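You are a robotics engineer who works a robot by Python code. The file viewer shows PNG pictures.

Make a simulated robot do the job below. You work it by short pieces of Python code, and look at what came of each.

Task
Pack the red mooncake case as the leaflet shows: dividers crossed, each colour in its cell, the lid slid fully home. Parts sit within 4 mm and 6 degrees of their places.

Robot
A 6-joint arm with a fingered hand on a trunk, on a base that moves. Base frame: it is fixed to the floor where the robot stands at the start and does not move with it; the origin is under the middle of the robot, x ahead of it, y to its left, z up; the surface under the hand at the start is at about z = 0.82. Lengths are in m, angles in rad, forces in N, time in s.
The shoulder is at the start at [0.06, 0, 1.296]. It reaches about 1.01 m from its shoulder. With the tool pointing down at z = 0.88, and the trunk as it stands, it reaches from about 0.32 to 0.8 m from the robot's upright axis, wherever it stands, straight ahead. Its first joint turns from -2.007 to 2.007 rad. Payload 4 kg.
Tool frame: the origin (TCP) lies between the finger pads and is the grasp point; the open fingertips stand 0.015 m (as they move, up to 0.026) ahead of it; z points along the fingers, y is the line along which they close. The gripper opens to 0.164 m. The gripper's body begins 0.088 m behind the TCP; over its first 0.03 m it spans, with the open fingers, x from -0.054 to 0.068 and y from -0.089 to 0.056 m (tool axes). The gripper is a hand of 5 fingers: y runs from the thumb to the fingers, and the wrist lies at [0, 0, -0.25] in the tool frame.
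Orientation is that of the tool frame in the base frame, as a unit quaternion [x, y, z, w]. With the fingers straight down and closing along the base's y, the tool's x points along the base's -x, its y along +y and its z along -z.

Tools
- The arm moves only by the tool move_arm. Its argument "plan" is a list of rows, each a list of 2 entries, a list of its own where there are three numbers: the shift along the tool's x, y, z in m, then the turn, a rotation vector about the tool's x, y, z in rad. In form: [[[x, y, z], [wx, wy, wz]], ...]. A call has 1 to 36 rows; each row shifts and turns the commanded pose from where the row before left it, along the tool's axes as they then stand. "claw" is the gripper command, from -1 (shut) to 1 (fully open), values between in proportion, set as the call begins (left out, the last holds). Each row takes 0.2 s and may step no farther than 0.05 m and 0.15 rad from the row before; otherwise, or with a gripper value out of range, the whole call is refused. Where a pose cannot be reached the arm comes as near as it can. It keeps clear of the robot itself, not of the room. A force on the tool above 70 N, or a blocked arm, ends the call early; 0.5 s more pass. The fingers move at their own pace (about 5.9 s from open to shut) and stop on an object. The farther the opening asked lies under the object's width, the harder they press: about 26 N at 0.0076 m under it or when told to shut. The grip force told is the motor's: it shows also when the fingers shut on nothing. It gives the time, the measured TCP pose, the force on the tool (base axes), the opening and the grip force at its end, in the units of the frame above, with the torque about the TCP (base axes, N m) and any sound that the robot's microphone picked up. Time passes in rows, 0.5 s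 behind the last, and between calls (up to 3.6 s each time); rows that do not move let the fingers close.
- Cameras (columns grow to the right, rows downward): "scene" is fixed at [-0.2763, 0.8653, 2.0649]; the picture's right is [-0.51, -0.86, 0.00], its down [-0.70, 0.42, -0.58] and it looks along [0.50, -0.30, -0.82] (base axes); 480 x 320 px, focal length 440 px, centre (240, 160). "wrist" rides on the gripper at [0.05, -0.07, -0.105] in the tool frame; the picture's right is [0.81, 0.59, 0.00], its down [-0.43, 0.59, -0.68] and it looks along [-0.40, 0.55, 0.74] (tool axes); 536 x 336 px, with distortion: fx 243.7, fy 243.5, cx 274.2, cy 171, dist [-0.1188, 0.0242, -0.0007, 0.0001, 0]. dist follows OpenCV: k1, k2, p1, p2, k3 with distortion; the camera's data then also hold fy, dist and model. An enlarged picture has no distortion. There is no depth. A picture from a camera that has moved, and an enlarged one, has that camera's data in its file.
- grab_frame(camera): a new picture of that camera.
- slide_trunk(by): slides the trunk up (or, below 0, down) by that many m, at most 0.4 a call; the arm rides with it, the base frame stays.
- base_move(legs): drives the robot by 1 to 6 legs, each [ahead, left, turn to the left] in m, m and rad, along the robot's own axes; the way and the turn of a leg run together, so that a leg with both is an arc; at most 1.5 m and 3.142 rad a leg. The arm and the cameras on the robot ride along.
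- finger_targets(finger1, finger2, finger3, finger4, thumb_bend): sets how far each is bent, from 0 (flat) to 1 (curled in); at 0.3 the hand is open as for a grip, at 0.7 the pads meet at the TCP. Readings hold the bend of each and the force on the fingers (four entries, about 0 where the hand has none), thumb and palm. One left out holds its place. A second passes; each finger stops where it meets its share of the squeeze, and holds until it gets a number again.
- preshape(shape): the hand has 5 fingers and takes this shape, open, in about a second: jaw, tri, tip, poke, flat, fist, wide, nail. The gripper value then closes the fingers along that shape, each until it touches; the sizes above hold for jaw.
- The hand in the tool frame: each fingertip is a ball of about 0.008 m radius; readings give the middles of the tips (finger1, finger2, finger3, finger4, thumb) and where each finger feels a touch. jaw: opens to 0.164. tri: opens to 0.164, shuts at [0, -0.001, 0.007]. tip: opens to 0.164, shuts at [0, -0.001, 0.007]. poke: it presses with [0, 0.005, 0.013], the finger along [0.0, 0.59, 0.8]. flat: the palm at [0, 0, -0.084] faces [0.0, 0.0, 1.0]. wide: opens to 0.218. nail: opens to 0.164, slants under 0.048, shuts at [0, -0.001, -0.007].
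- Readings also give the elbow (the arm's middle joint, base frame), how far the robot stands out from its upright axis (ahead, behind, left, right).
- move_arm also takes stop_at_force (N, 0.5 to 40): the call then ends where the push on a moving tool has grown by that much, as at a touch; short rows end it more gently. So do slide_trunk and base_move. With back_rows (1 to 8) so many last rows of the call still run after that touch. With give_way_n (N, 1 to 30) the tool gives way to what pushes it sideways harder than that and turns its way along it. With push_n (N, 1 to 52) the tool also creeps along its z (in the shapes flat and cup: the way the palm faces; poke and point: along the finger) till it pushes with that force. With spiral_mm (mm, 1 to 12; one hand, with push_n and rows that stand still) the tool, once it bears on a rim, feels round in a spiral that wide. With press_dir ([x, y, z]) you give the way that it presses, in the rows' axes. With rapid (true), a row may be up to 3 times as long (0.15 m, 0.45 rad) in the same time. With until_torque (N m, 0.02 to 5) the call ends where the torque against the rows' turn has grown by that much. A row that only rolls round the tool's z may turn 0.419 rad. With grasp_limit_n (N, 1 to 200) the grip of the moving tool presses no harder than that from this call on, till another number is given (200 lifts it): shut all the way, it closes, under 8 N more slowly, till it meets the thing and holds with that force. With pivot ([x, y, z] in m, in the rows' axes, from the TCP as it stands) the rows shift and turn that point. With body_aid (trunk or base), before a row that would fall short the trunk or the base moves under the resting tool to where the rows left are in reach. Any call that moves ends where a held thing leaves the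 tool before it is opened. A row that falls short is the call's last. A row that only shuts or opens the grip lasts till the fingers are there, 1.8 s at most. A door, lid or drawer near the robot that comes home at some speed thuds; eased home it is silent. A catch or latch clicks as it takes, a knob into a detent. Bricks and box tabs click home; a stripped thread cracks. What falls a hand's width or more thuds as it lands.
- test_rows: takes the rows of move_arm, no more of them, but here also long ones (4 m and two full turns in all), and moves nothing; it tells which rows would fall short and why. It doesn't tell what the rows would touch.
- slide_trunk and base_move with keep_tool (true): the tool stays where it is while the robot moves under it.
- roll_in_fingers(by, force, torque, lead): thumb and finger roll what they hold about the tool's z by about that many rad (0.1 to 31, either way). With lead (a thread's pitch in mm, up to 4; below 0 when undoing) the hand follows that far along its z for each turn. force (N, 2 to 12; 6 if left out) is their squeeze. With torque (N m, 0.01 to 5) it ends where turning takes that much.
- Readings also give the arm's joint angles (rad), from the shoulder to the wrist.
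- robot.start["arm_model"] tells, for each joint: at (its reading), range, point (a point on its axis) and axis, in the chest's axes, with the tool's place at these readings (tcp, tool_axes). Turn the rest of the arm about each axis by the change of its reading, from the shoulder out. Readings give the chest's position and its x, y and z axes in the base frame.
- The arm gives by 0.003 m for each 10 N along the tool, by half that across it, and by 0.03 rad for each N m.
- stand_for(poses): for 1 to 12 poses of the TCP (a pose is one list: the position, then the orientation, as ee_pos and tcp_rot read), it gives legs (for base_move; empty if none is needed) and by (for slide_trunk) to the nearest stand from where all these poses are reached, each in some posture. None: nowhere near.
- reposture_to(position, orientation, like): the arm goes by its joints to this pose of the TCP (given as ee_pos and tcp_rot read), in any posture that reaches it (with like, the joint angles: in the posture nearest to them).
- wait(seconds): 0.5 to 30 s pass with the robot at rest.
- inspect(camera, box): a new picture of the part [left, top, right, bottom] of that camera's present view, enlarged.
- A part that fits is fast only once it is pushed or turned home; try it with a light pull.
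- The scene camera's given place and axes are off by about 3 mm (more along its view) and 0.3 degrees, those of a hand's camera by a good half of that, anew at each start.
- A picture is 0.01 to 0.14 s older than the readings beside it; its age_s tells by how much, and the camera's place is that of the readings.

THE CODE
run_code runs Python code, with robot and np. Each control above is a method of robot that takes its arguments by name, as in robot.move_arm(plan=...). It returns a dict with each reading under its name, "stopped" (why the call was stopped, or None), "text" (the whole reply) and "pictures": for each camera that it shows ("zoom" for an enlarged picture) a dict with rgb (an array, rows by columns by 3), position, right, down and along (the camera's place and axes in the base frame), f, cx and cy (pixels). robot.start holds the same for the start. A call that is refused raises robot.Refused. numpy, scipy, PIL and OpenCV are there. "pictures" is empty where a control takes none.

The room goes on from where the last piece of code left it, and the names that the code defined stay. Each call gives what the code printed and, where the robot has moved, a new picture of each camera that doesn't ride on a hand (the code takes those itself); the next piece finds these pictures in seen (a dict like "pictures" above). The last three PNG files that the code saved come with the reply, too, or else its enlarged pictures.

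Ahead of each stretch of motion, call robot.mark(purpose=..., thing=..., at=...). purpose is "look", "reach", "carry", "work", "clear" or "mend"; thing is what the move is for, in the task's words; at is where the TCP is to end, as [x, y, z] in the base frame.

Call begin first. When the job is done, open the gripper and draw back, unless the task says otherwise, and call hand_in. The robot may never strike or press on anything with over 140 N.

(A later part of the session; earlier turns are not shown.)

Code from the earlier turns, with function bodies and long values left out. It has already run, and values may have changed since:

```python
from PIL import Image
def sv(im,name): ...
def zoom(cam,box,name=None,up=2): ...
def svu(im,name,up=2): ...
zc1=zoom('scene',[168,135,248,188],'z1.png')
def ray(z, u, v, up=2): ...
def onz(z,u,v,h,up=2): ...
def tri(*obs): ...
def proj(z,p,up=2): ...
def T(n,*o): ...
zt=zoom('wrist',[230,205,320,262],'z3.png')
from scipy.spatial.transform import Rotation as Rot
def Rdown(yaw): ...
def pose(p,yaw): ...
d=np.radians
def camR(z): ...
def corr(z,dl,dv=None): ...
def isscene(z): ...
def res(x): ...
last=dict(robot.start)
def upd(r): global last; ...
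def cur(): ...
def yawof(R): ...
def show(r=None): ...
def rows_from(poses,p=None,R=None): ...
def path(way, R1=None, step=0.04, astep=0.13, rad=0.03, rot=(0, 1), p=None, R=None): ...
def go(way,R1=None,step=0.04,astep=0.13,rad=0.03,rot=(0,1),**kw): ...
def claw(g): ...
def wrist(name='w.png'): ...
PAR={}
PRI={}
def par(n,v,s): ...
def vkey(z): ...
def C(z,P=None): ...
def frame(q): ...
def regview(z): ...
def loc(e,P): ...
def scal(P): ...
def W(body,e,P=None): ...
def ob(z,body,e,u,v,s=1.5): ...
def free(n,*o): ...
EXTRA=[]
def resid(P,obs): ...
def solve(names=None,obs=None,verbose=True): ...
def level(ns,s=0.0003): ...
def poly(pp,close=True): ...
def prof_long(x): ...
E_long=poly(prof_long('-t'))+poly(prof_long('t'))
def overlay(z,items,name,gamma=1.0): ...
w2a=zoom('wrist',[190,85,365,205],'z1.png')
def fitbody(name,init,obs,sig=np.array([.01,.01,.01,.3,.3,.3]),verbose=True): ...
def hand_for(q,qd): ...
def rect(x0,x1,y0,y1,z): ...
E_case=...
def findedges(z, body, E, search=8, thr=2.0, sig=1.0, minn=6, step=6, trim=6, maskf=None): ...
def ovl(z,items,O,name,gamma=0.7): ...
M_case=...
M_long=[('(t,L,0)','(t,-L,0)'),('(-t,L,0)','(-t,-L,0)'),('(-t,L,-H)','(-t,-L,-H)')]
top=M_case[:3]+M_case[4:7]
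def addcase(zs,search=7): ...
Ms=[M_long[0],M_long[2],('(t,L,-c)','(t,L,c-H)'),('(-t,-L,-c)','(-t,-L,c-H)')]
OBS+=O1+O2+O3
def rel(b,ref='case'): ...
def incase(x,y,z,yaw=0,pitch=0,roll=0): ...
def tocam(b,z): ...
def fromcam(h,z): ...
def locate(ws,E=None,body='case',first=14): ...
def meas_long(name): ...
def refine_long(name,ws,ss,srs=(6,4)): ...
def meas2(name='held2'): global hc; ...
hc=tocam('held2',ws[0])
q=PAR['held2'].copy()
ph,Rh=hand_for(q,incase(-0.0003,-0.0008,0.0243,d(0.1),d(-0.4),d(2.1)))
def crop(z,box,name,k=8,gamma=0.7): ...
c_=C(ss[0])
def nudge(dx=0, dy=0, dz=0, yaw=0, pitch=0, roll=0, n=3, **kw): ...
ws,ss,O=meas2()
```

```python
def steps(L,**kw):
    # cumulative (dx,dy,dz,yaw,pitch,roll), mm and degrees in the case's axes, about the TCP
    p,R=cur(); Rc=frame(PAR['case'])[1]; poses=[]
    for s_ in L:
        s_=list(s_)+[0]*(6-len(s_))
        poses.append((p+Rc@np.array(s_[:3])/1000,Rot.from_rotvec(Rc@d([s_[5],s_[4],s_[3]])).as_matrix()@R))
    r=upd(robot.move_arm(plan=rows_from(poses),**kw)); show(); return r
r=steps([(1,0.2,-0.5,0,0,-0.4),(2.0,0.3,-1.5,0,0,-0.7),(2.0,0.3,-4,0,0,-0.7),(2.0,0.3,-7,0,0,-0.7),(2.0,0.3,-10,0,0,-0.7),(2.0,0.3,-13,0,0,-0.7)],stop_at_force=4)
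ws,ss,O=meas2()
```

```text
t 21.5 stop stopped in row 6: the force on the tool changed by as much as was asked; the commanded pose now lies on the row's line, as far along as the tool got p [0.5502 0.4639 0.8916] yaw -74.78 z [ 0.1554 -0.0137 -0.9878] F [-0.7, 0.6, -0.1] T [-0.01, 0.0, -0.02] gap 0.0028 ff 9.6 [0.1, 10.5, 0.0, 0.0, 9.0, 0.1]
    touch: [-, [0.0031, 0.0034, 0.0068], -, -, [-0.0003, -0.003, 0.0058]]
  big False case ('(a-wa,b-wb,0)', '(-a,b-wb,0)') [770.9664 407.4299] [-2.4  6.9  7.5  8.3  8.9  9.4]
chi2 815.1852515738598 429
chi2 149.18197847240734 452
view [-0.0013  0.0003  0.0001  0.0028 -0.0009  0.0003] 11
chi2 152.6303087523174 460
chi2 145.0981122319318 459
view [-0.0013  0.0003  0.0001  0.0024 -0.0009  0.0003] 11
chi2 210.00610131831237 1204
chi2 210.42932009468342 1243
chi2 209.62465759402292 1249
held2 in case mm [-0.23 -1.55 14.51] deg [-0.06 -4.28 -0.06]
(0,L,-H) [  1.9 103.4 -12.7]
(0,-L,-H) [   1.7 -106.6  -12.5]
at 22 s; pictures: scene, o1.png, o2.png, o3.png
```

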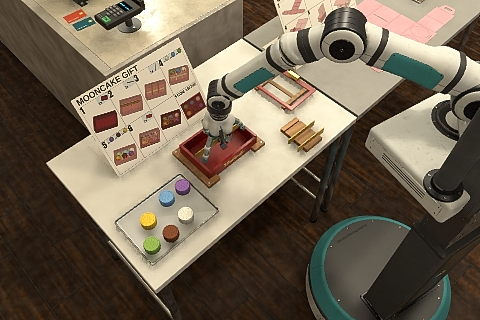

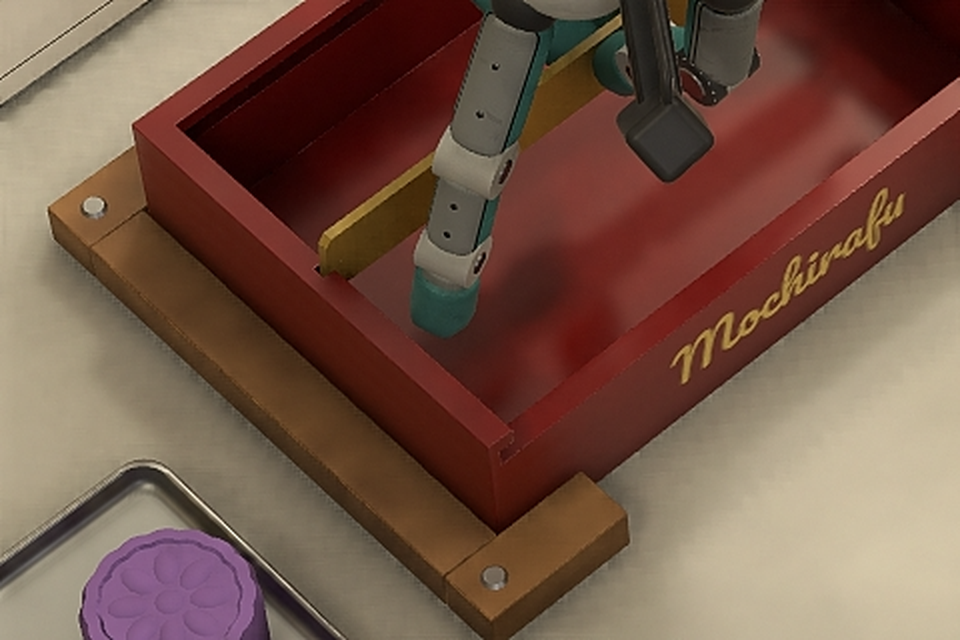

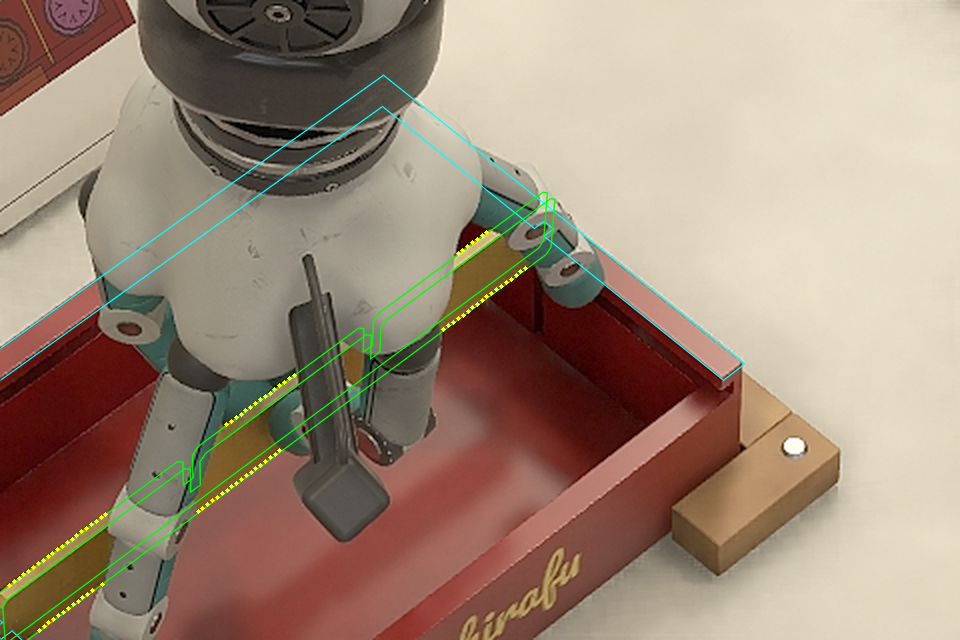

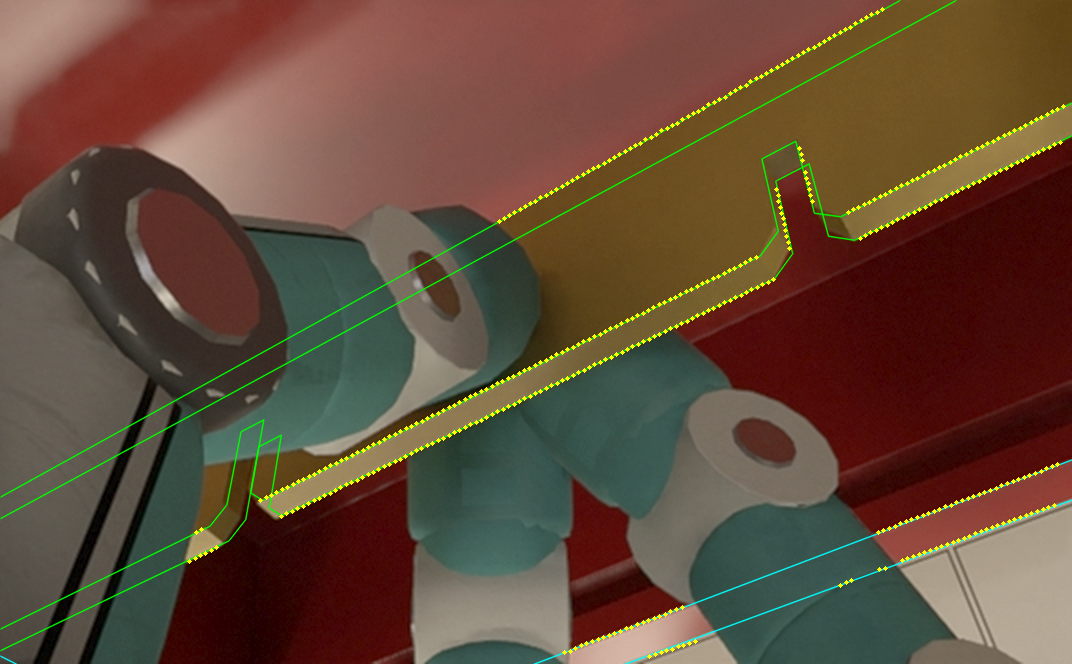

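```python
PAR['case0']=PAR['case'].copy();PRI['case0']=PRI['case']
OBS=[(z,'case0' if b=='case' else b,e,uv,s) for z,b,e,uv,s in OBS]
def recase(ss):
    PRI['case']=(PAR['case'].copy(),np.array([.002,.002,1e-5,.02,1e-5,1e-5]))
    for sr in (6,3):
        O=[]
        for z in ss: O+=findedges(z,'case',top+M_case[8:],search=sr,minn=10)
        solve(['case'],O,False)
    rel('case','case0'); return O
def locate(ws,E=None,body='case',first=14):
    E=E or top+M_case[9:]
    for sr in (first,4):
        O=[]
        for z in ws: O+=findedges(z,body,E,search=sr,minn=10)
        solve([vkey(ws[0])],O,False)
    print('view',PAR[vkey(ws[0])],len(O)); return O
recase(ss); O=refine_long('held2',ws,ss); hc=tocam('held2',ws[0])
print(last['fingertips'])
```

```text
chi2 13.603332482298004 576
chi2 15.514997304287036 584
case in case0 mm [ 0.57 -0.16 -0.  ] deg [-0.01  0.   -0.  ]
chi2 115.43969491166877 402
chi2 41.45316711482626 415
view [-0.0008  0.0008  0.0004  0.0021 -0.0008 -0.0002] 8
chi2 68.29940828315952 1191
chi2 69.67121068229105 1203
held2 in case mm [-1.91 -0.79 16.37] deg [-0.01 -4.88 -0.01]
(0,L,-H) [  0.4 104.2 -10.8]
(0,-L,-H) [   0.4 -105.8  -10.7]
[[0.0885, -0.0294, 0.005], [0.0051, 0.0056, 0.0063], [-0.0067, 0.0062, 0.0072], [-0.09, -0.0282, 0.0051], [-0.0003, -0.0079, 0.0053]]
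at 22 s; pictures: none, as the robot has not moved
```

```python
r=steps([(0.4,0.1,0.3,0,1.5,0),(0.8,0.2,0.5,0,3.2,0),(1.2,0.3,0.5,0,4.7,0),(1.2,0.3,0,0,4.7,0),(1.2,0.3,-1,0,4.7,0),(1.2,0.3,-2.5,0,4.7,0),(1.2,0.3,-4,0,4.7,0)],stop_at_force=3)
def meas2(name='held2',save=True):
    global hc
    ws=[zoom('wrist',b) for b in ([190,85,365,205],[40,0,260,190],[300,10,490,170],[170,160,310,250])]
    ss=[zoom('scene',[168,135,248,188]),zoom('scene',[195,105,275,158])]
    recase(ss); locate(ws)
    par(name,fromcam(hc,ws[0]),np.array([.001,.001,.001,.03,.03,.03]))
    O=refine_long(name,ws,ss,(9,6,4)); hc=tocam(name,ws[0])
    it=[('case',E_case[:16]),(name,E_long)]
    svu(ss[0]['rgb'],'o1.png');ovl(ss[1],it,O,'o2.png');ovl(ws[0],it,O,'o3.png')
    return ws,ss,O
ws,ss,O=meas2()
```

```text
t 23.4 stop None p [0.5517 0.4647 0.886 ] yaw -75.02 z [ 0.0743 -0.0345 -0.9966] F [-0.2, -0.1, -0.6] T [0.01, 0.01, -0.03] gap 0.0027 ff 10.2 [0.0, 10.1, 0.0, 0.0, 8.7, 0.0]
    touch: [-, [0.0016, 0.0029, 0.0067], -, -, [-0.0001, -0.0034, 0.0049]]
chi2 18.46476029937883 583
chi2 21.25349274693572 596
case in case0 mm [ 0.39 -0.32 -0.  ] deg [-0.02  0.   -0.  ]
chi2 35.02076781839082 448
chi2 43.583318010386165 508
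view [-0.0009 -0.0013 -0.0003 -0.0002 -0.0004 -0.0013] 10
chi2 42.58706959574697 508
chi2 43.17696853640534 512
view [-0.0009 -0.0013 -0.0003 -0.0001 -0.0005 -0.0013] 10
chi2 75.47592870019625 1145
chi2 79.2558887234525 1305
chi2 78.8264147627528 1311
held2 in case mm [-1.41  0.11 12.85] deg [-0.14 -2.02 -1.75]
(0,L,-H) [ -0.1 104.3 -17.5]
(0,-L,-H) [  -0.8 -105.7  -11.1]
at 23 s; pictures: scene, o1.png, o2.png, o3.png
```

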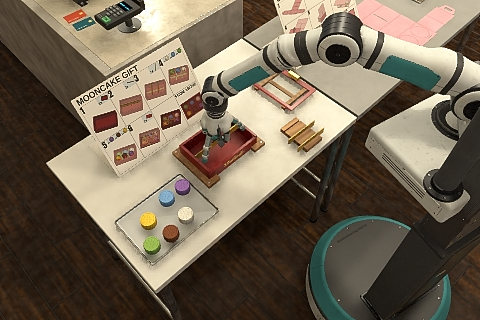

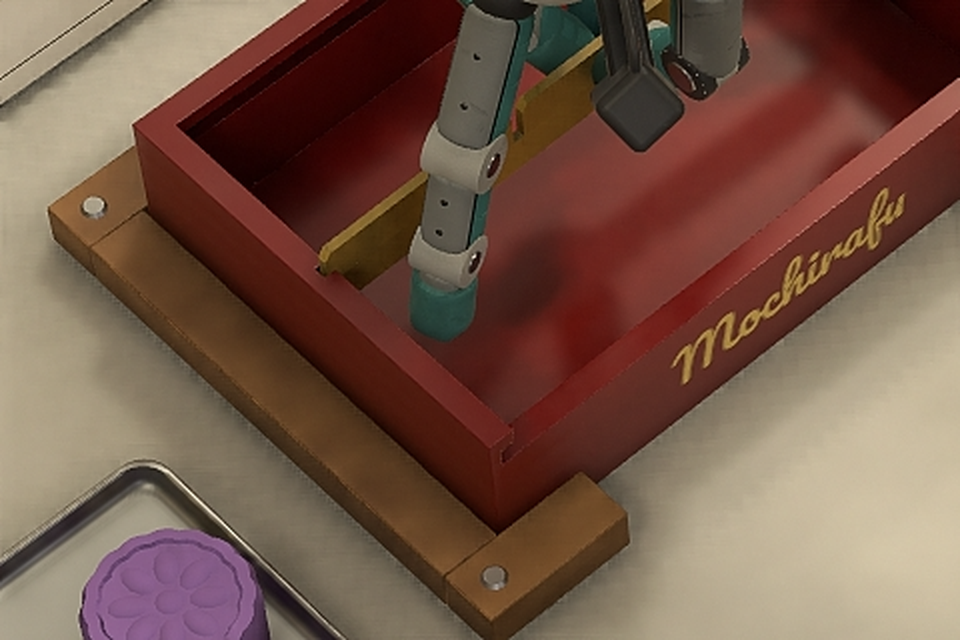

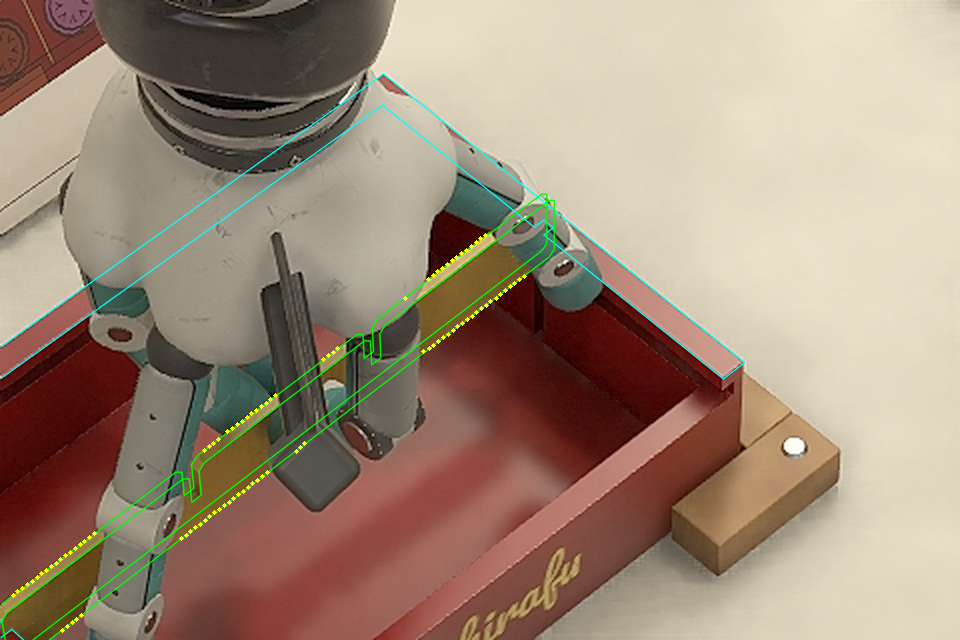

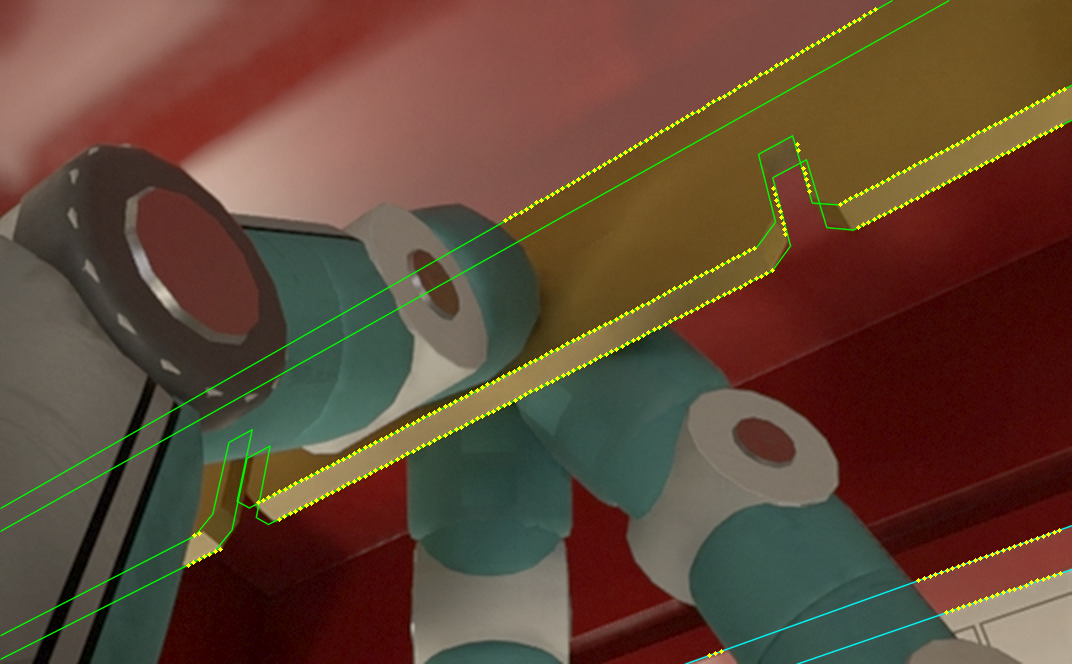

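```python
crop(ws[0],[170,420,350,580],'o1.png',8); crop(ws[0],[720,120,900,280],'o2.png',8); crop(ss[0],[270,220,390,300],'o3.png',16)
O_=O+[(ws[0],'held2',e,np.array([u,v]),1.) for e,u,v in [('(t,-sp+sw+sc,0)',277,521),('(t,-sp-sw-sc,0)',223,548),('(-t,-sp-sw-sc,0)',203,532)]]
solve([vkey(ws[0]),'held2'],O_,False); rel('held2'); o,R=frame(PAR['case'])
for e in ('(0,L,-H)','(0,-L,-H)'): print(e,(R.T@(W('held2',e)-o)*1000).round(1))
```

```text
chi2 94.82409454691016 1317
held2 in case mm [-0.42 -0.14 11.54] deg [ 0.14 -1.61 -1.39]
(0,L,-H) [  0.2 104.2 -18.2]
(0,-L,-H) [   0.5 -105.8  -13.1]
at 23 s; pictures: o1.png, o2.png, o3.png
```

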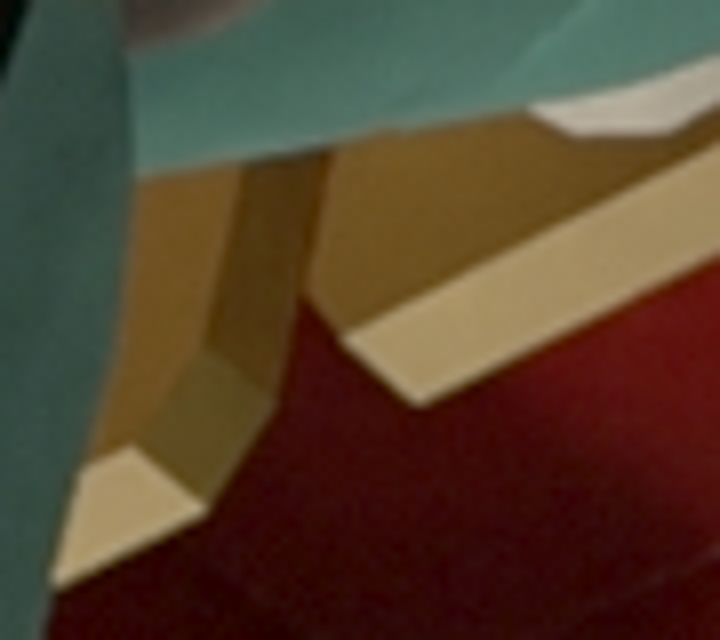

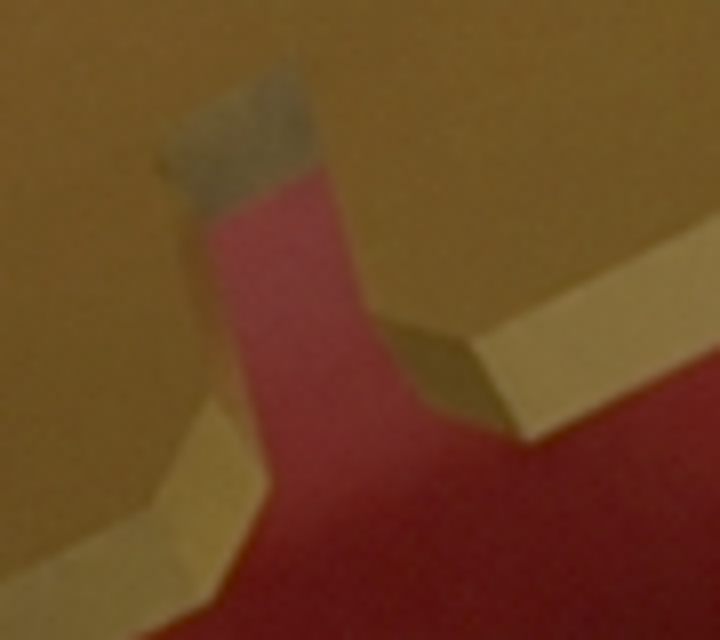

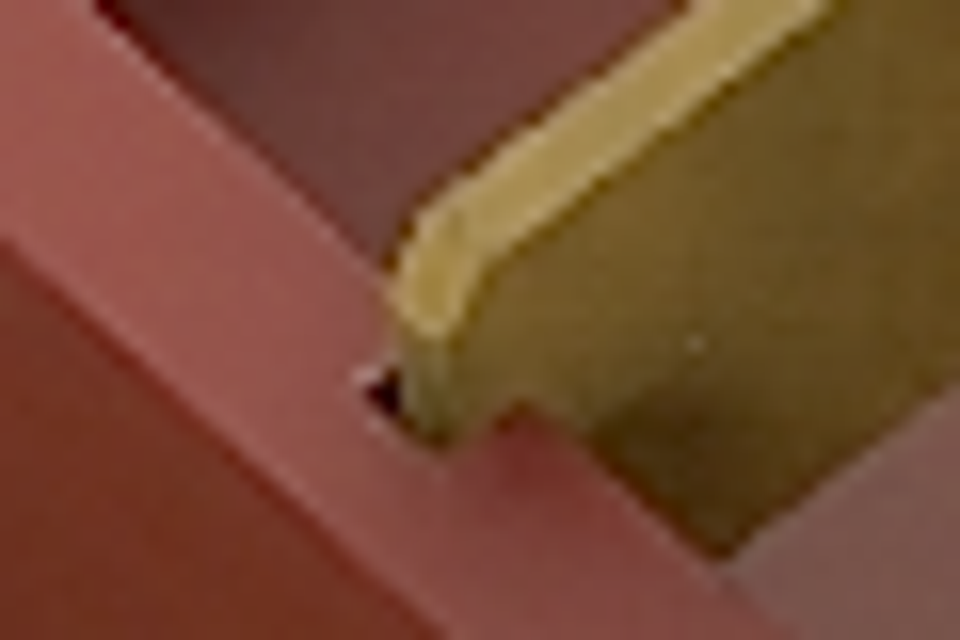

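```python
r=steps([(0.1,0.3,0,0,1.0,0.4),(0.2,0.6,-0.3,0,2.0,0.9),(0.2,0.6,-1,0,2.0,1.3),(0.2,0.5,-2.2,0,2.0,1.3),(0.2,0.5,-3.5,0,2.0,1.3)],stop_at_force=3)
M_long_w=M_long+[('(-t,sp+sw,-sc)','(-t,sp+sw,-sd)'),('(t,sp-sw,-sc)','(t,sp-sw,-sd)'),('(-t,-sp+sw,-sc)','(-t,-sp+sw,-sd)'),('(-t,-sp-sw,-sc)','(-t,-sp-sw,-sd)')]
hc=tocam('held2',ws[0])
ws,ss,O=meas2()
```

```text
t 24.7 stop None p [0.5521 0.464  0.8833] yaw -75.18 z [ 0.0418 -0.0145 -0.999 ] F [-0.7, 0.1, -0.3] T [0.01, -0.02, -0.01] gap 0.0026 ff 10.2 [0.0, 9.9, 0.1, 0.0, 8.7, 0.0]
    touch: [-, [0.003, 0.0026, 0.0056], -, -, [-0.0004, -0.0029, 0.0053]]
chi2 38.03867554827142 588
chi2 24.94675212623019 599
case in case0 mm [ 0.49 -0.31 -0.  ] deg [ 0.08  0.   -0.  ]
chi2 29.16353326746944 498
chi2 29.861469925769 514
view [-0.0002 -0.0011  0.0002  0.0004  0.0007 -0.0001] 10
chi2 30.089915248766584 513
chi2 30.11487677055225 514
view [-0.0003 -0.0011  0.0002  0.0004  0.0007 -0.    ] 10
chi2 74.85644860385744 1287
chi2 77.29865611439996 1312
chi2 76.76436253286253 1323
held2 in case mm [-0.31 -0.65  8.89] deg [-0.02 -0.94  0.3 ]
(0,L,-H) [  0.2 104.5 -17.8]
(0,-L,-H) [   0.1 -105.5  -18.9]
at 25 s; pictures: scene, o1.png, o2.png, o3.png
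```

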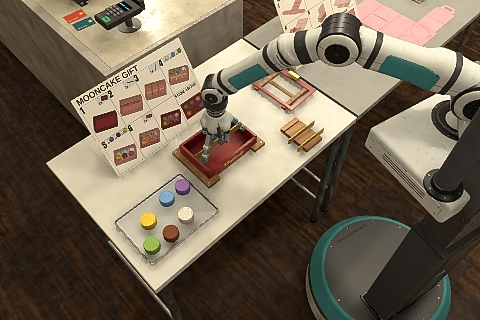

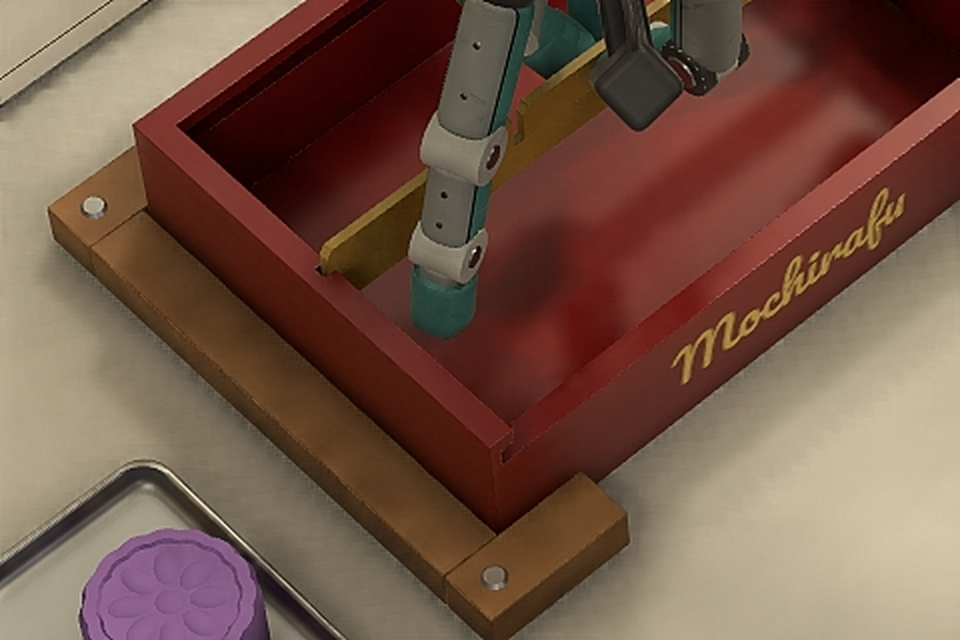

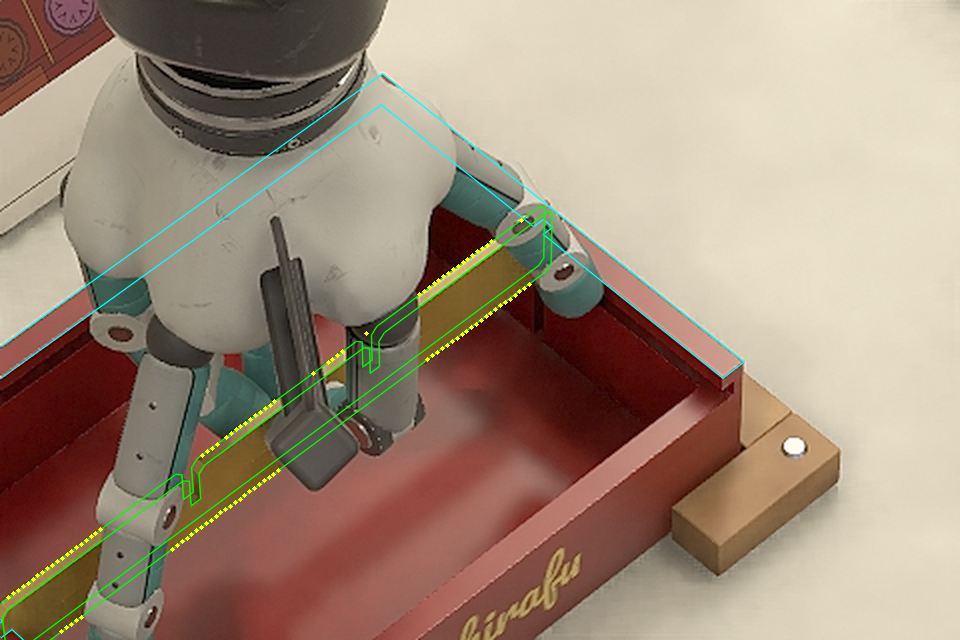

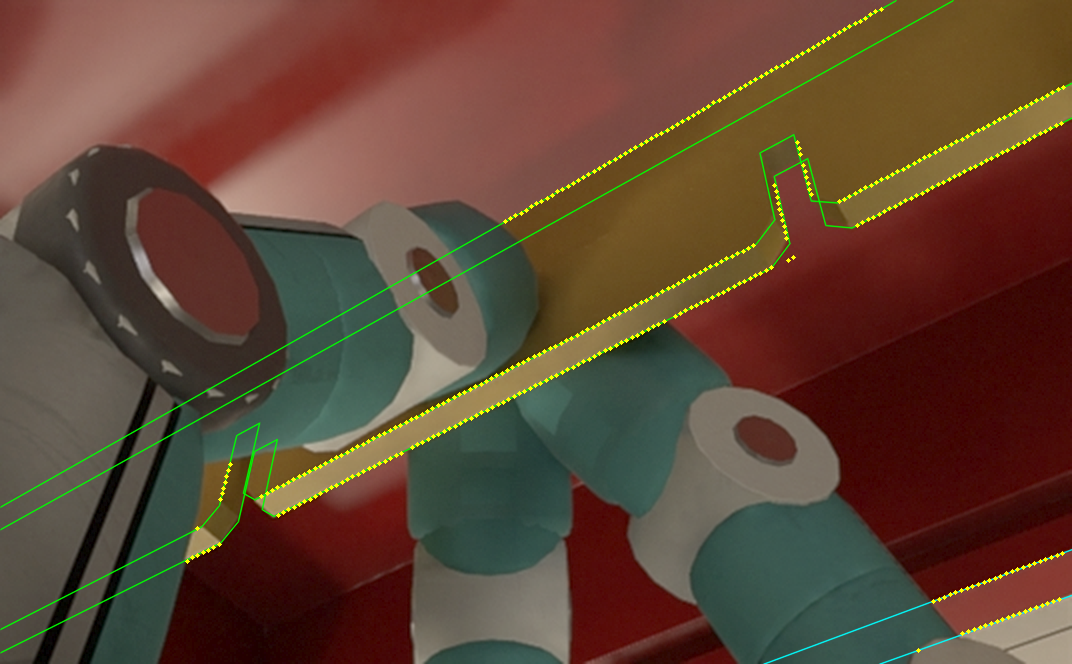

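```python
r=steps([(0.2,0.3,-z_,-0.5,0.6,-0.2) for z_ in (3,8,13,18,23,27,29.5,31.5,33,34)],stop_at_force=4)
ws,ss,O=meas2()
```

```text
t 27.4 stop stopped in row 10: the force on the tool changed by as much as was asked; the commanded pose now lies on the row's line, as far along as the tool got p [0.551  0.4644 0.8517] yaw -75.60 z [ 0.0272 -0.0236 -0.9994] F [0.5, 0.9, 0.2] T [0.02, -0.01, 0.01] gap 0.0014 ff 9.7 [0.0, 10.8, 0.1, 0.0, 9.4, 0.0]
    touch: [-, [0.0034, 0.0025, 0.006], -, -, [-0.0008, -0.0032, 0.0065]]
  big True case ('(a,b,0)', '(a,-b,0)') [ 13.5605 338.3336] [-0.1  0.1  0.1 -0.1 -0.1  0.1 -0.1  0.1  0.1  0.1  0.1 -6.5 -7. ]
chi2 52.881081973923685 653
chi2 6.192831592664016 669
case in case0 mm [ 0.03 -0.33  0.  ] deg [ 0.1  0.  -0. ]
chi2 31.551559753559406 141
chi2 40.31458240166639 227
view [-0.0012 -0.001  -0.0005 -0.0004 -0.     -0.0001] 4
chi2 46.166906693879 252
chi2 46.56862014399221 253
view [-0.0013 -0.0011 -0.0005 -0.0001 -0.0005  0.0004] 4
chi2 99.19236870161976 956
chi2 99.05649936017909 1005
chi2 99.04974995451246 1019
held2 in case mm [ -1.2    0.71 -20.52] deg [-0.51 -0.33 -0.78]
(0,L,-H) [ -0.1 105.3 -49.2]
(0,-L,-H) [  -2.  -104.7  -46.3]
at 27 s; pictures: scene, o1.png, o2.png, o3.png
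```

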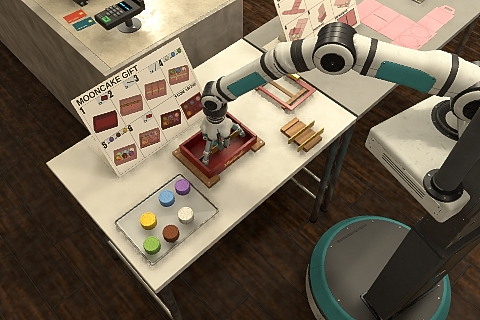

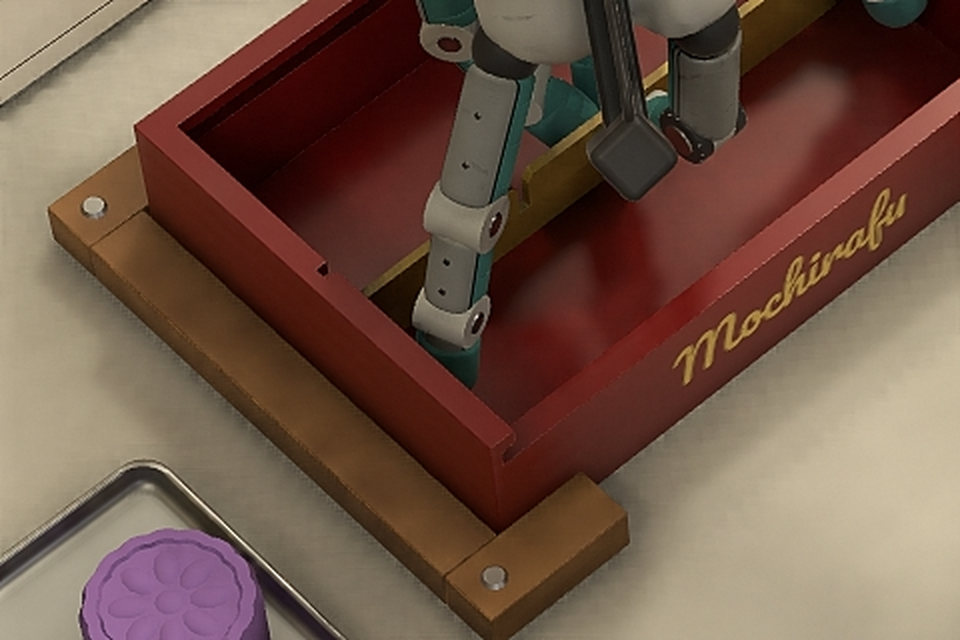

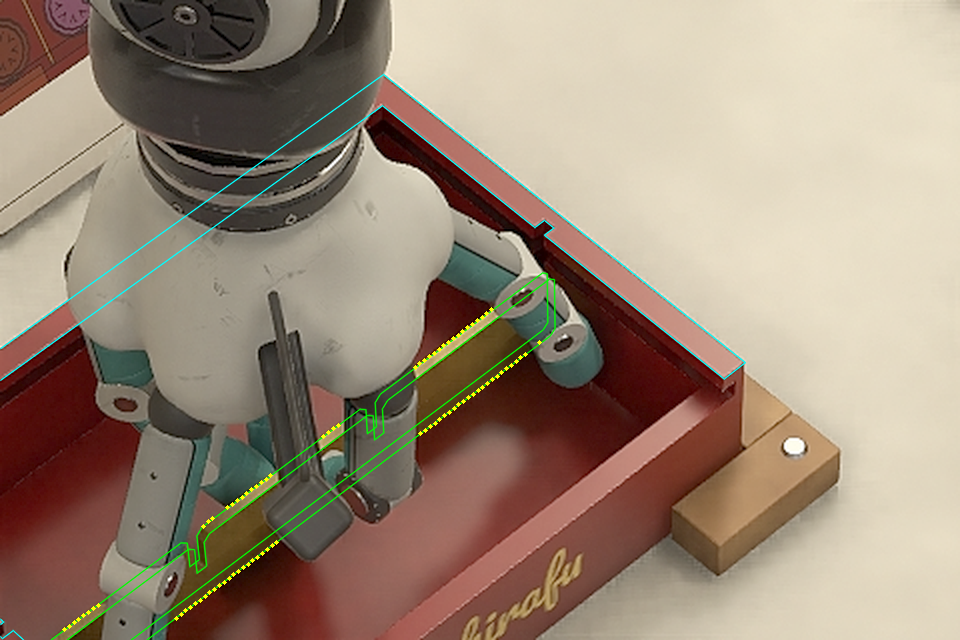

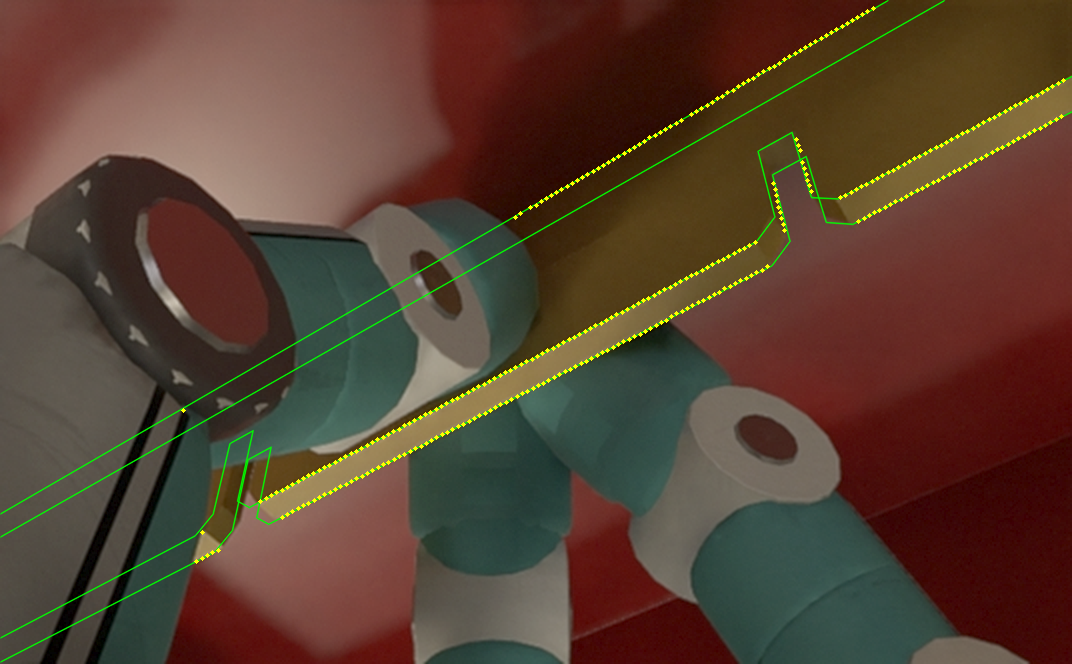

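```python
p,R=cur()
robot.mark(purpose='clear',thing='long divider',at=[float(p[0]),float(p[1]),0.93])
r=upd(robot.finger_targets(finger1=0.45,finger2=0.62,finger3=0.62,finger4=0.45,thumb_bend=0.56)); show(); print(r['bend'],r['fingertips'])
w=wrist()
```

```text
t 28.6 stop None p [0.5508 0.4642 0.8515] yaw -75.60 z [ 0.0272 -0.0236 -0.9994] F [0.3, 0.4, -0.6] T [-0.01, -0.02, 0.0] gap 0.0631 ff 0.1 [0.1, 0.1, 0.1, 0.0, 0.0, 0.0]
[0.34, 0.66, 0.66, 0.34, 0.61] [[0.0782, -0.0244, 0.0087], [0.0098, 0.0144, 0.006], [-0.0102, 0.0135, 0.0066], [-0.0777, -0.0247, 0.0083], [-0.0008, -0.0245, 0.0058]]
at 29 s; pictures: scene, w.png
```

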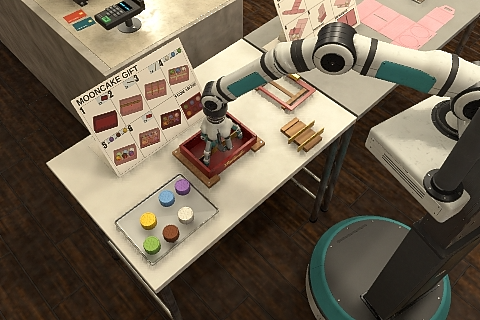

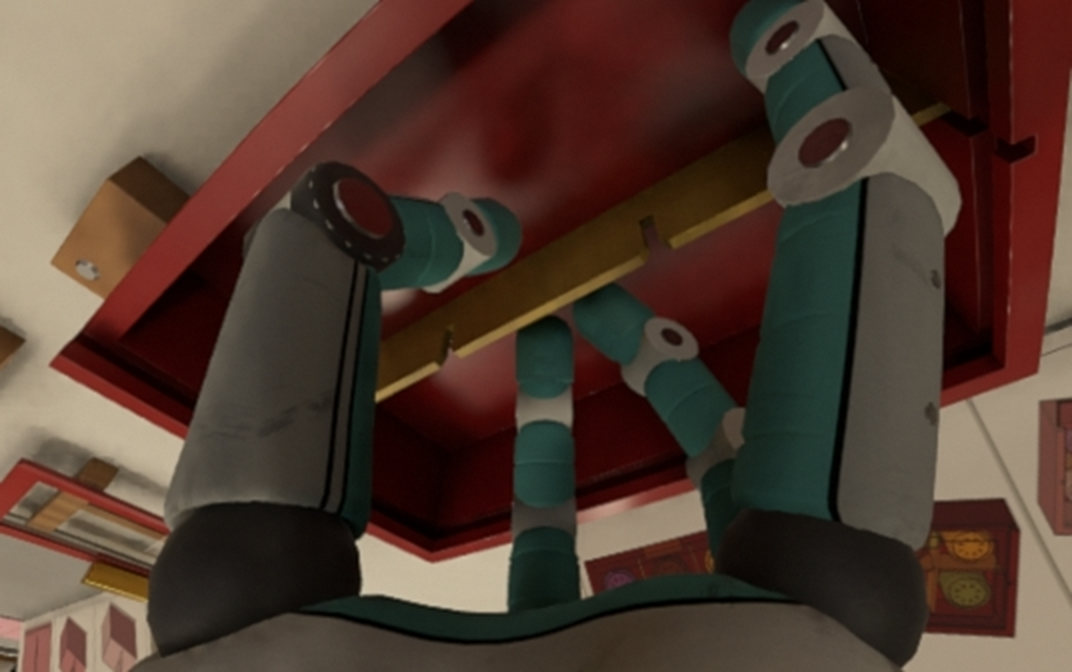

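```python
ws=[zoom('wrist',b) for b in ([190,85,365,205],[15,0,260,225],[440,0,536,210],[175,215,370,290])]
ss=[zoom('scene',[168,135,248,188]),zoom('scene',[195,105,275,158])]
recase(ss); O=locate(ws,first=20)
par('case1',PAR['case'],np.array([.01,.01,.01,.1,1e-4,1e-4])); level(['case0','case1'],1e-5)
par('long1',incase(0,0,-0.0225),np.array([.003,.003,.003,.01,.02,.0003]))
OBS+=[(z,'case1',e,uv,s) for z,b,e,uv,s in O+recase(ss)]
O2=findedges(ws[0],'long1',M_long_w,8)+findedges(ss[0],'long1',Ms[:2],4)+findedges(ss[1],'long1',Ms[:2],4)
OBS+=O2
EXTRA.append(lambda P:(P['long1'][2]-P['H'][0]-P['case1'][2]+P['hf'][0])/0.0001)
solve(verbose=False); PAR['case']=PAR['case1'].copy(); rel('long1')
print({k:PAR[k] for k in 'ds dw case a b wa wb gw gd hf g1 g2 ld L H t sp sw S s1 s2'.split()},PAR[vkey(ws[0])])
ovl(ws[0],[('long1',E_long)],O2,'o1.png');ovl(ws[2],[('case',E_case),('long1',E_long)],O,'o2.png')
def prof_s(x):
    return [s%x for s in ['(%s,S-c,0)','(%s,S,-c)','(%s,S,c-H)','(%s,S-c,-H)','(%s,sw+sc,-H)','(%s,sw,sc-H)','(%s,sw,sd-H)','(%s,-sw,sd-H)','(%s,-sw,sc-H)','(%s,-sw-sc,-H)','(%s,c-S,-H)','(%s,-S,c-H)','(%s,-S,-c)','(%s,c-S,0)']]
E_s=poly(prof_s('-t'))+poly(prof_s('t'))
sr_=zoom('scene',[258,105,338,158])
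Mss=[('(t,S,0)','(t,-S,0)'),('(-t,S,-H)','(-t,0.04,-H)'),('(-t,-S,-H)','(-t,-0.045,-H)'),('(t,S,-c)','(t,S,c-H)'),('(-t,-S,-c)','(-t,-S,c-H)')]
for n in ('s1','s2'):
    par(n+'b',PAR[n]+[-0.004,-0.001,0,0,0,0],np.array([.005,.005,1e-5,.05,.01,1e-4]))
    for k in (7,4):
        O=findedges(sr_,n+'b',Mss,k); solve([n+'b'],O,False)
    print(PAR[n+'b'],len(O))
ovl(sr_,[('s1b',E_s),('s2b',E_s)],O,'o3.png')
```

```text
big True case ('(a,b,0)', '(a,-b,0)') [ 14.2204 338.6396] [ 0.2 -0.  -0.   0.2 -0.  -0.   0.3  0.   0.   0.   0.  -5.6]
chi2 21.400829157095476 663
chi2 6.113021682506382 669
case in case0 mm [-0.06 -0.37  0.  ] deg [ 0.11  0.   -0.  ]
chi2 83.18032043638485 617
chi2 82.73854978006389 660
view [-0.0014 -0.0013 -0.0006  0.0008 -0.0015  0.0008] 12
  big True case ('(a,b,0)', '(a,-b,0)') [ 14.3356 338.5814] [ 0.2 -0.  -0.   0.2 -0.  -0.  -0.  -0.  -0.  -0.  -0.  -5.6 -5.6]
chi2 48.62625127364929 659
chi2 6.17261691470703 670
case in case0 mm [-0.06 -0.37  0.  ] deg [ 0.11  0.   -0.  ]
  big False long (-t,sp+sw,-sc) [223. 529.] [-0.8  5.2]
  big False case0 (a-wa,wb-b,0) [229. 418.] [-4.6  0.9]
  big False case0 (-a,wb-b,0) [1064.  122.] [5.1 1.1]
chi2 336.86569862303804 5187
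long1 in case mm [ -0.25   0.38 -22.03] deg [0.02 0.53 0.  ]
{'ds': array([ 0.0017,  0.0061, -0.0019, -0.0032, -0.0033,  0.003 ]), 'dw': array([-0.    , -0.0018,  0.0021, -0.0009,  0.0027, -0.001 ]), 'case': array([0.5483, 0.4636, 0.8722, 0.2276, 0.    , 0.    ]), 'a': array([0.0763]), 'b': array([0.1108]), 'wa': array([0.0088]), 'wb': array([0.0087]), 'gw': array([0.002]), 'gd': array([0.0039]), 'hf': array([0.0497]), 'g1': array([0.0058]), 'g2': array([0.012]), 'ld': array([0.0049]), 'L': array([0.1053]), 'H': array([0.0277]), 't': array([0.0016]), 'sp': array([0.0345]), 'sw': array([0.0018]), 'S': array([0.0671]), 's1': array([ 0.4537,  0.1817,  0.8528,  0.1947, -0.0138,  0.0007]), 's2': array([ 0.4097,  0.1733,  0.8527,  0.1907, -0.0053,  0.001 ])} [-0.0005 -0.0004 -0.0004  0.0001 -0.0005  0.    ]
chi2 116.88920971692626 58
chi2 83.52516992494665 76
[ 0.4476  0.1803  0.8528  0.1984 -0.1031  0.0007] 3
  big True s2b ('(t,S,0)', '(t,-S,0)') [519.8673 475.1355] [-3.1 -2.8 -3.  -3.  -2.9 -2.9 -3.1 -3.1 -3.  -3.   6.4  6.2  6.5  6.5
  6.3  6.4  6.2  6.5  6.2  6.5]
chi2 178.24038816207988 52
chi2 5.1110815898197215 95
[0.4062 0.1726 0.8527 0.201  0.0011 0.001 ] 5
at 29 s; pictures: o1.png, o2.png, o3.png
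```

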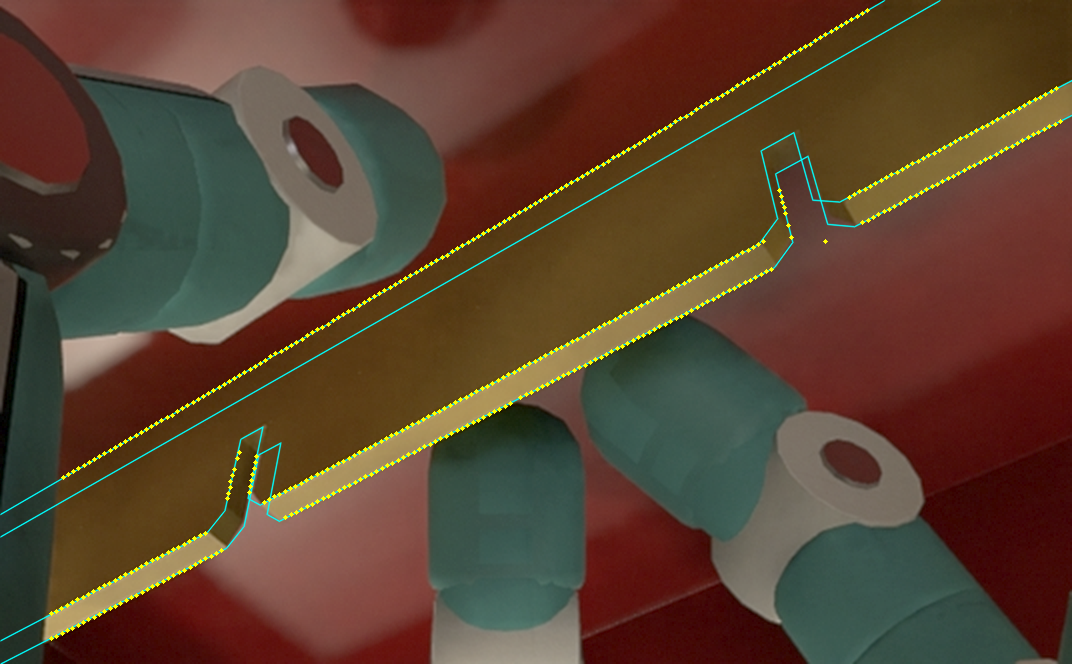

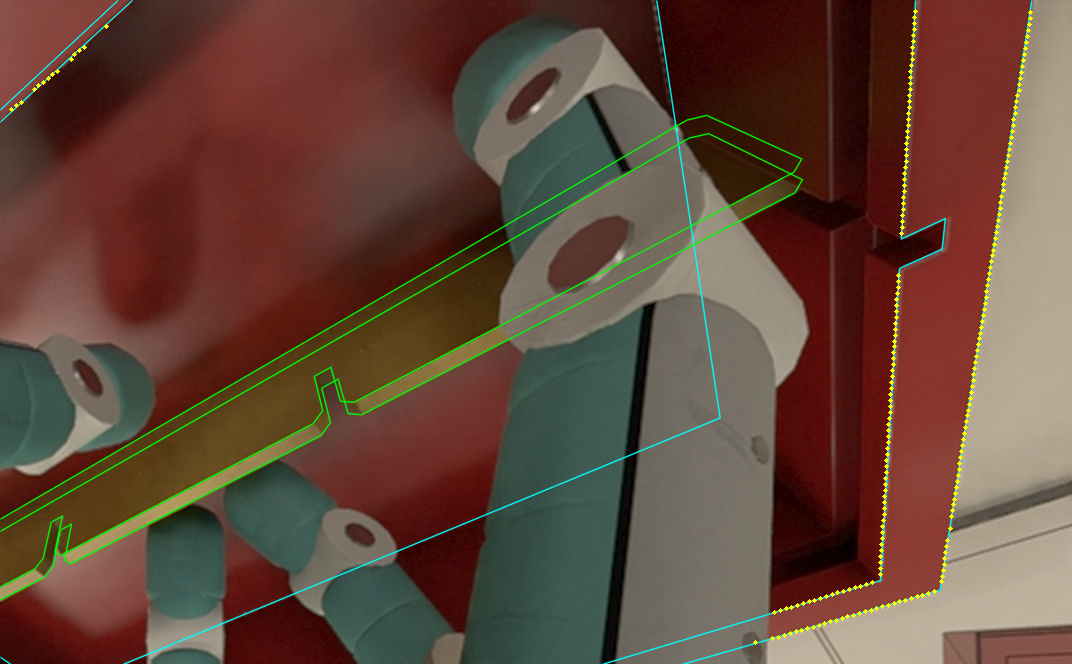

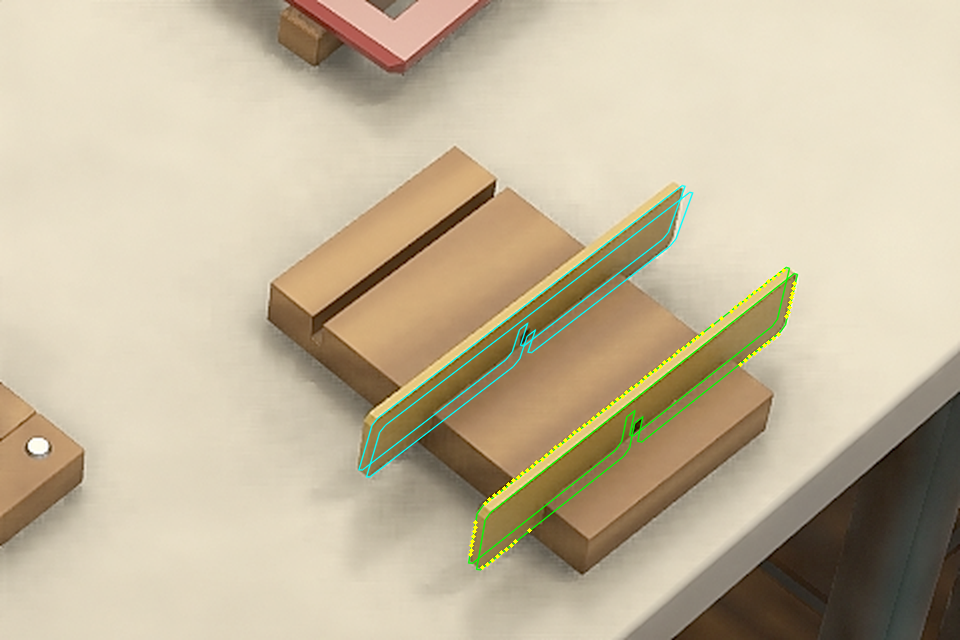

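```python
s_,c_=0.6777,0.7353
Rm=np.array([[0.809,0.5878,0],[-0.5878*c_,0.809*c_,-s_],[-0.5878*s_,0.809*s_,c_]]).T; mm=np.array([0.0505,-0.0695,-0.105])
def tipcam(z,P):
    return corr(dict(z,position=mm,right=Rm[:,0],down=Rm[:,1],along=Rm[:,2]),P['dw'])
def tipobs(P):
    c=tipcam(w2a,P); c0=tipcam(zt,P)
    return np.r_[(proj(c,[0.0129,0.0177,0.007])-[696,394])/5,(proj(c,[-0.0129,0.0177,0.007])-[505,504])/[2,5],(proj(c0,[-0.0529,0.0728,0.007])[0]-512)/3]
EXTRA.append(tipobs)
solve(verbose=False); PAR['case']=PAR['case1'].copy(); rel('long1')
print({k:PAR[k] for k in 'ds dw case a b wa wb gw gd hf g1 g2 ld L H t sp sw S s1 s2'.split()})
for n in ('s1','s2'):
    par(n+'b',np.r_[PAR[n][:3]+[-0.0035,-0.0007,0],0.201,0,0],np.array([.005,.005,1e-5,.05,.01,1e-4]))
    for k in (4,3):
        O=findedges(sr_,n+'b',Mss,k); solve([n+'b'],O,False)
    print(PAR[n+'b'],len(O))
def truetcp(z):
    c=corr(z,np.zeros(6),PAR.get(vkey(z))); R=camR(c)@Rm.T; return c['position']-R@mm,R
print(truetcp(ws[0])[0],cur()[0])
q=PAR['s1b']; p,R=cur()
way=[p+[0,0,0.075],np.r_[q[:2],0.93],np.r_[q[:2],0.90]]
ps=path(way,Rdown(q[3]),step=0.035,rot=(0.13,0.95),rad=0.035); print(len(ps)); print(robot.test_rows(plan=rows_from(ps))['text'])
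```

```text
big True case0 (-a,b,0) [494. 448.] [-4.5  1.6]
  big False long (-t,sp+sw,-sc) [223. 529.] [-0.8  5.2]
  big False case0 (a-wa,wb-b,0) [229. 418.] [-4.6  0.8]
  big False case0 (-a,wb-b,0) [1064.  122.] [5.1 1.2]
chi2 347.2409940808579 5192
long1 in case mm [ -0.25   0.38 -22.04] deg [0.02 0.54 0.  ]
{'ds': array([ 0.0012,  0.0049, -0.004 , -0.0028, -0.0035,  0.0036]), 'dw': array([ 0.0007,  0.0003,  0.0006, -0.001 ,  0.0024, -0.0005]), 'case': array([0.5489, 0.4641, 0.8748, 0.227 , 0.    , 0.    ]), 'a': array([0.0764]), 'b': array([0.1108]), 'wa': array([0.0088]), 'wb': array([0.0087]), 'gw': array([0.002]), 'gd': array([0.0039]), 'hf': array([0.0497]), 'g1': array([0.0058]), 'g2': array([0.012]), 'ld': array([0.0049]), 'L': array([0.1053]), 'H': array([0.0276]), 't': array([0.0016]), 'sp': array([0.0345]), 'sw': array([0.0018]), 'S': array([0.0672]), 's1': array([ 0.4541,  0.1822,  0.8553,  0.194 , -0.0137,  0.0007]), 's2': array([ 0.41  ,  0.1738,  0.8552,  0.1905, -0.0053,  0.001 ])}
chi2 6.623650379354095 91
chi2 5.8894528504565 92
[0.4508 0.182  0.8553 0.1998 0.0024 0.    ] 5
chi2 5.204620416552467 94
chi2 5.394635244430056 94
[0.4066 0.1732 0.8552 0.2006 0.0027 0.    ] 5
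[0.5503 0.465  0.8509] [0.5508 0.4642 0.8515]
17
every row is in reach
fingertips at the last pose, as now bent (base frame): [[0.381, 0.142, 0.891], [0.44, 0.194, 0.894], [0.459, 0.198, 0.893], [0.534, 0.173, 0.891], [0.457, 0.159, 0.894]]
at 29 s; pictures: scene
```

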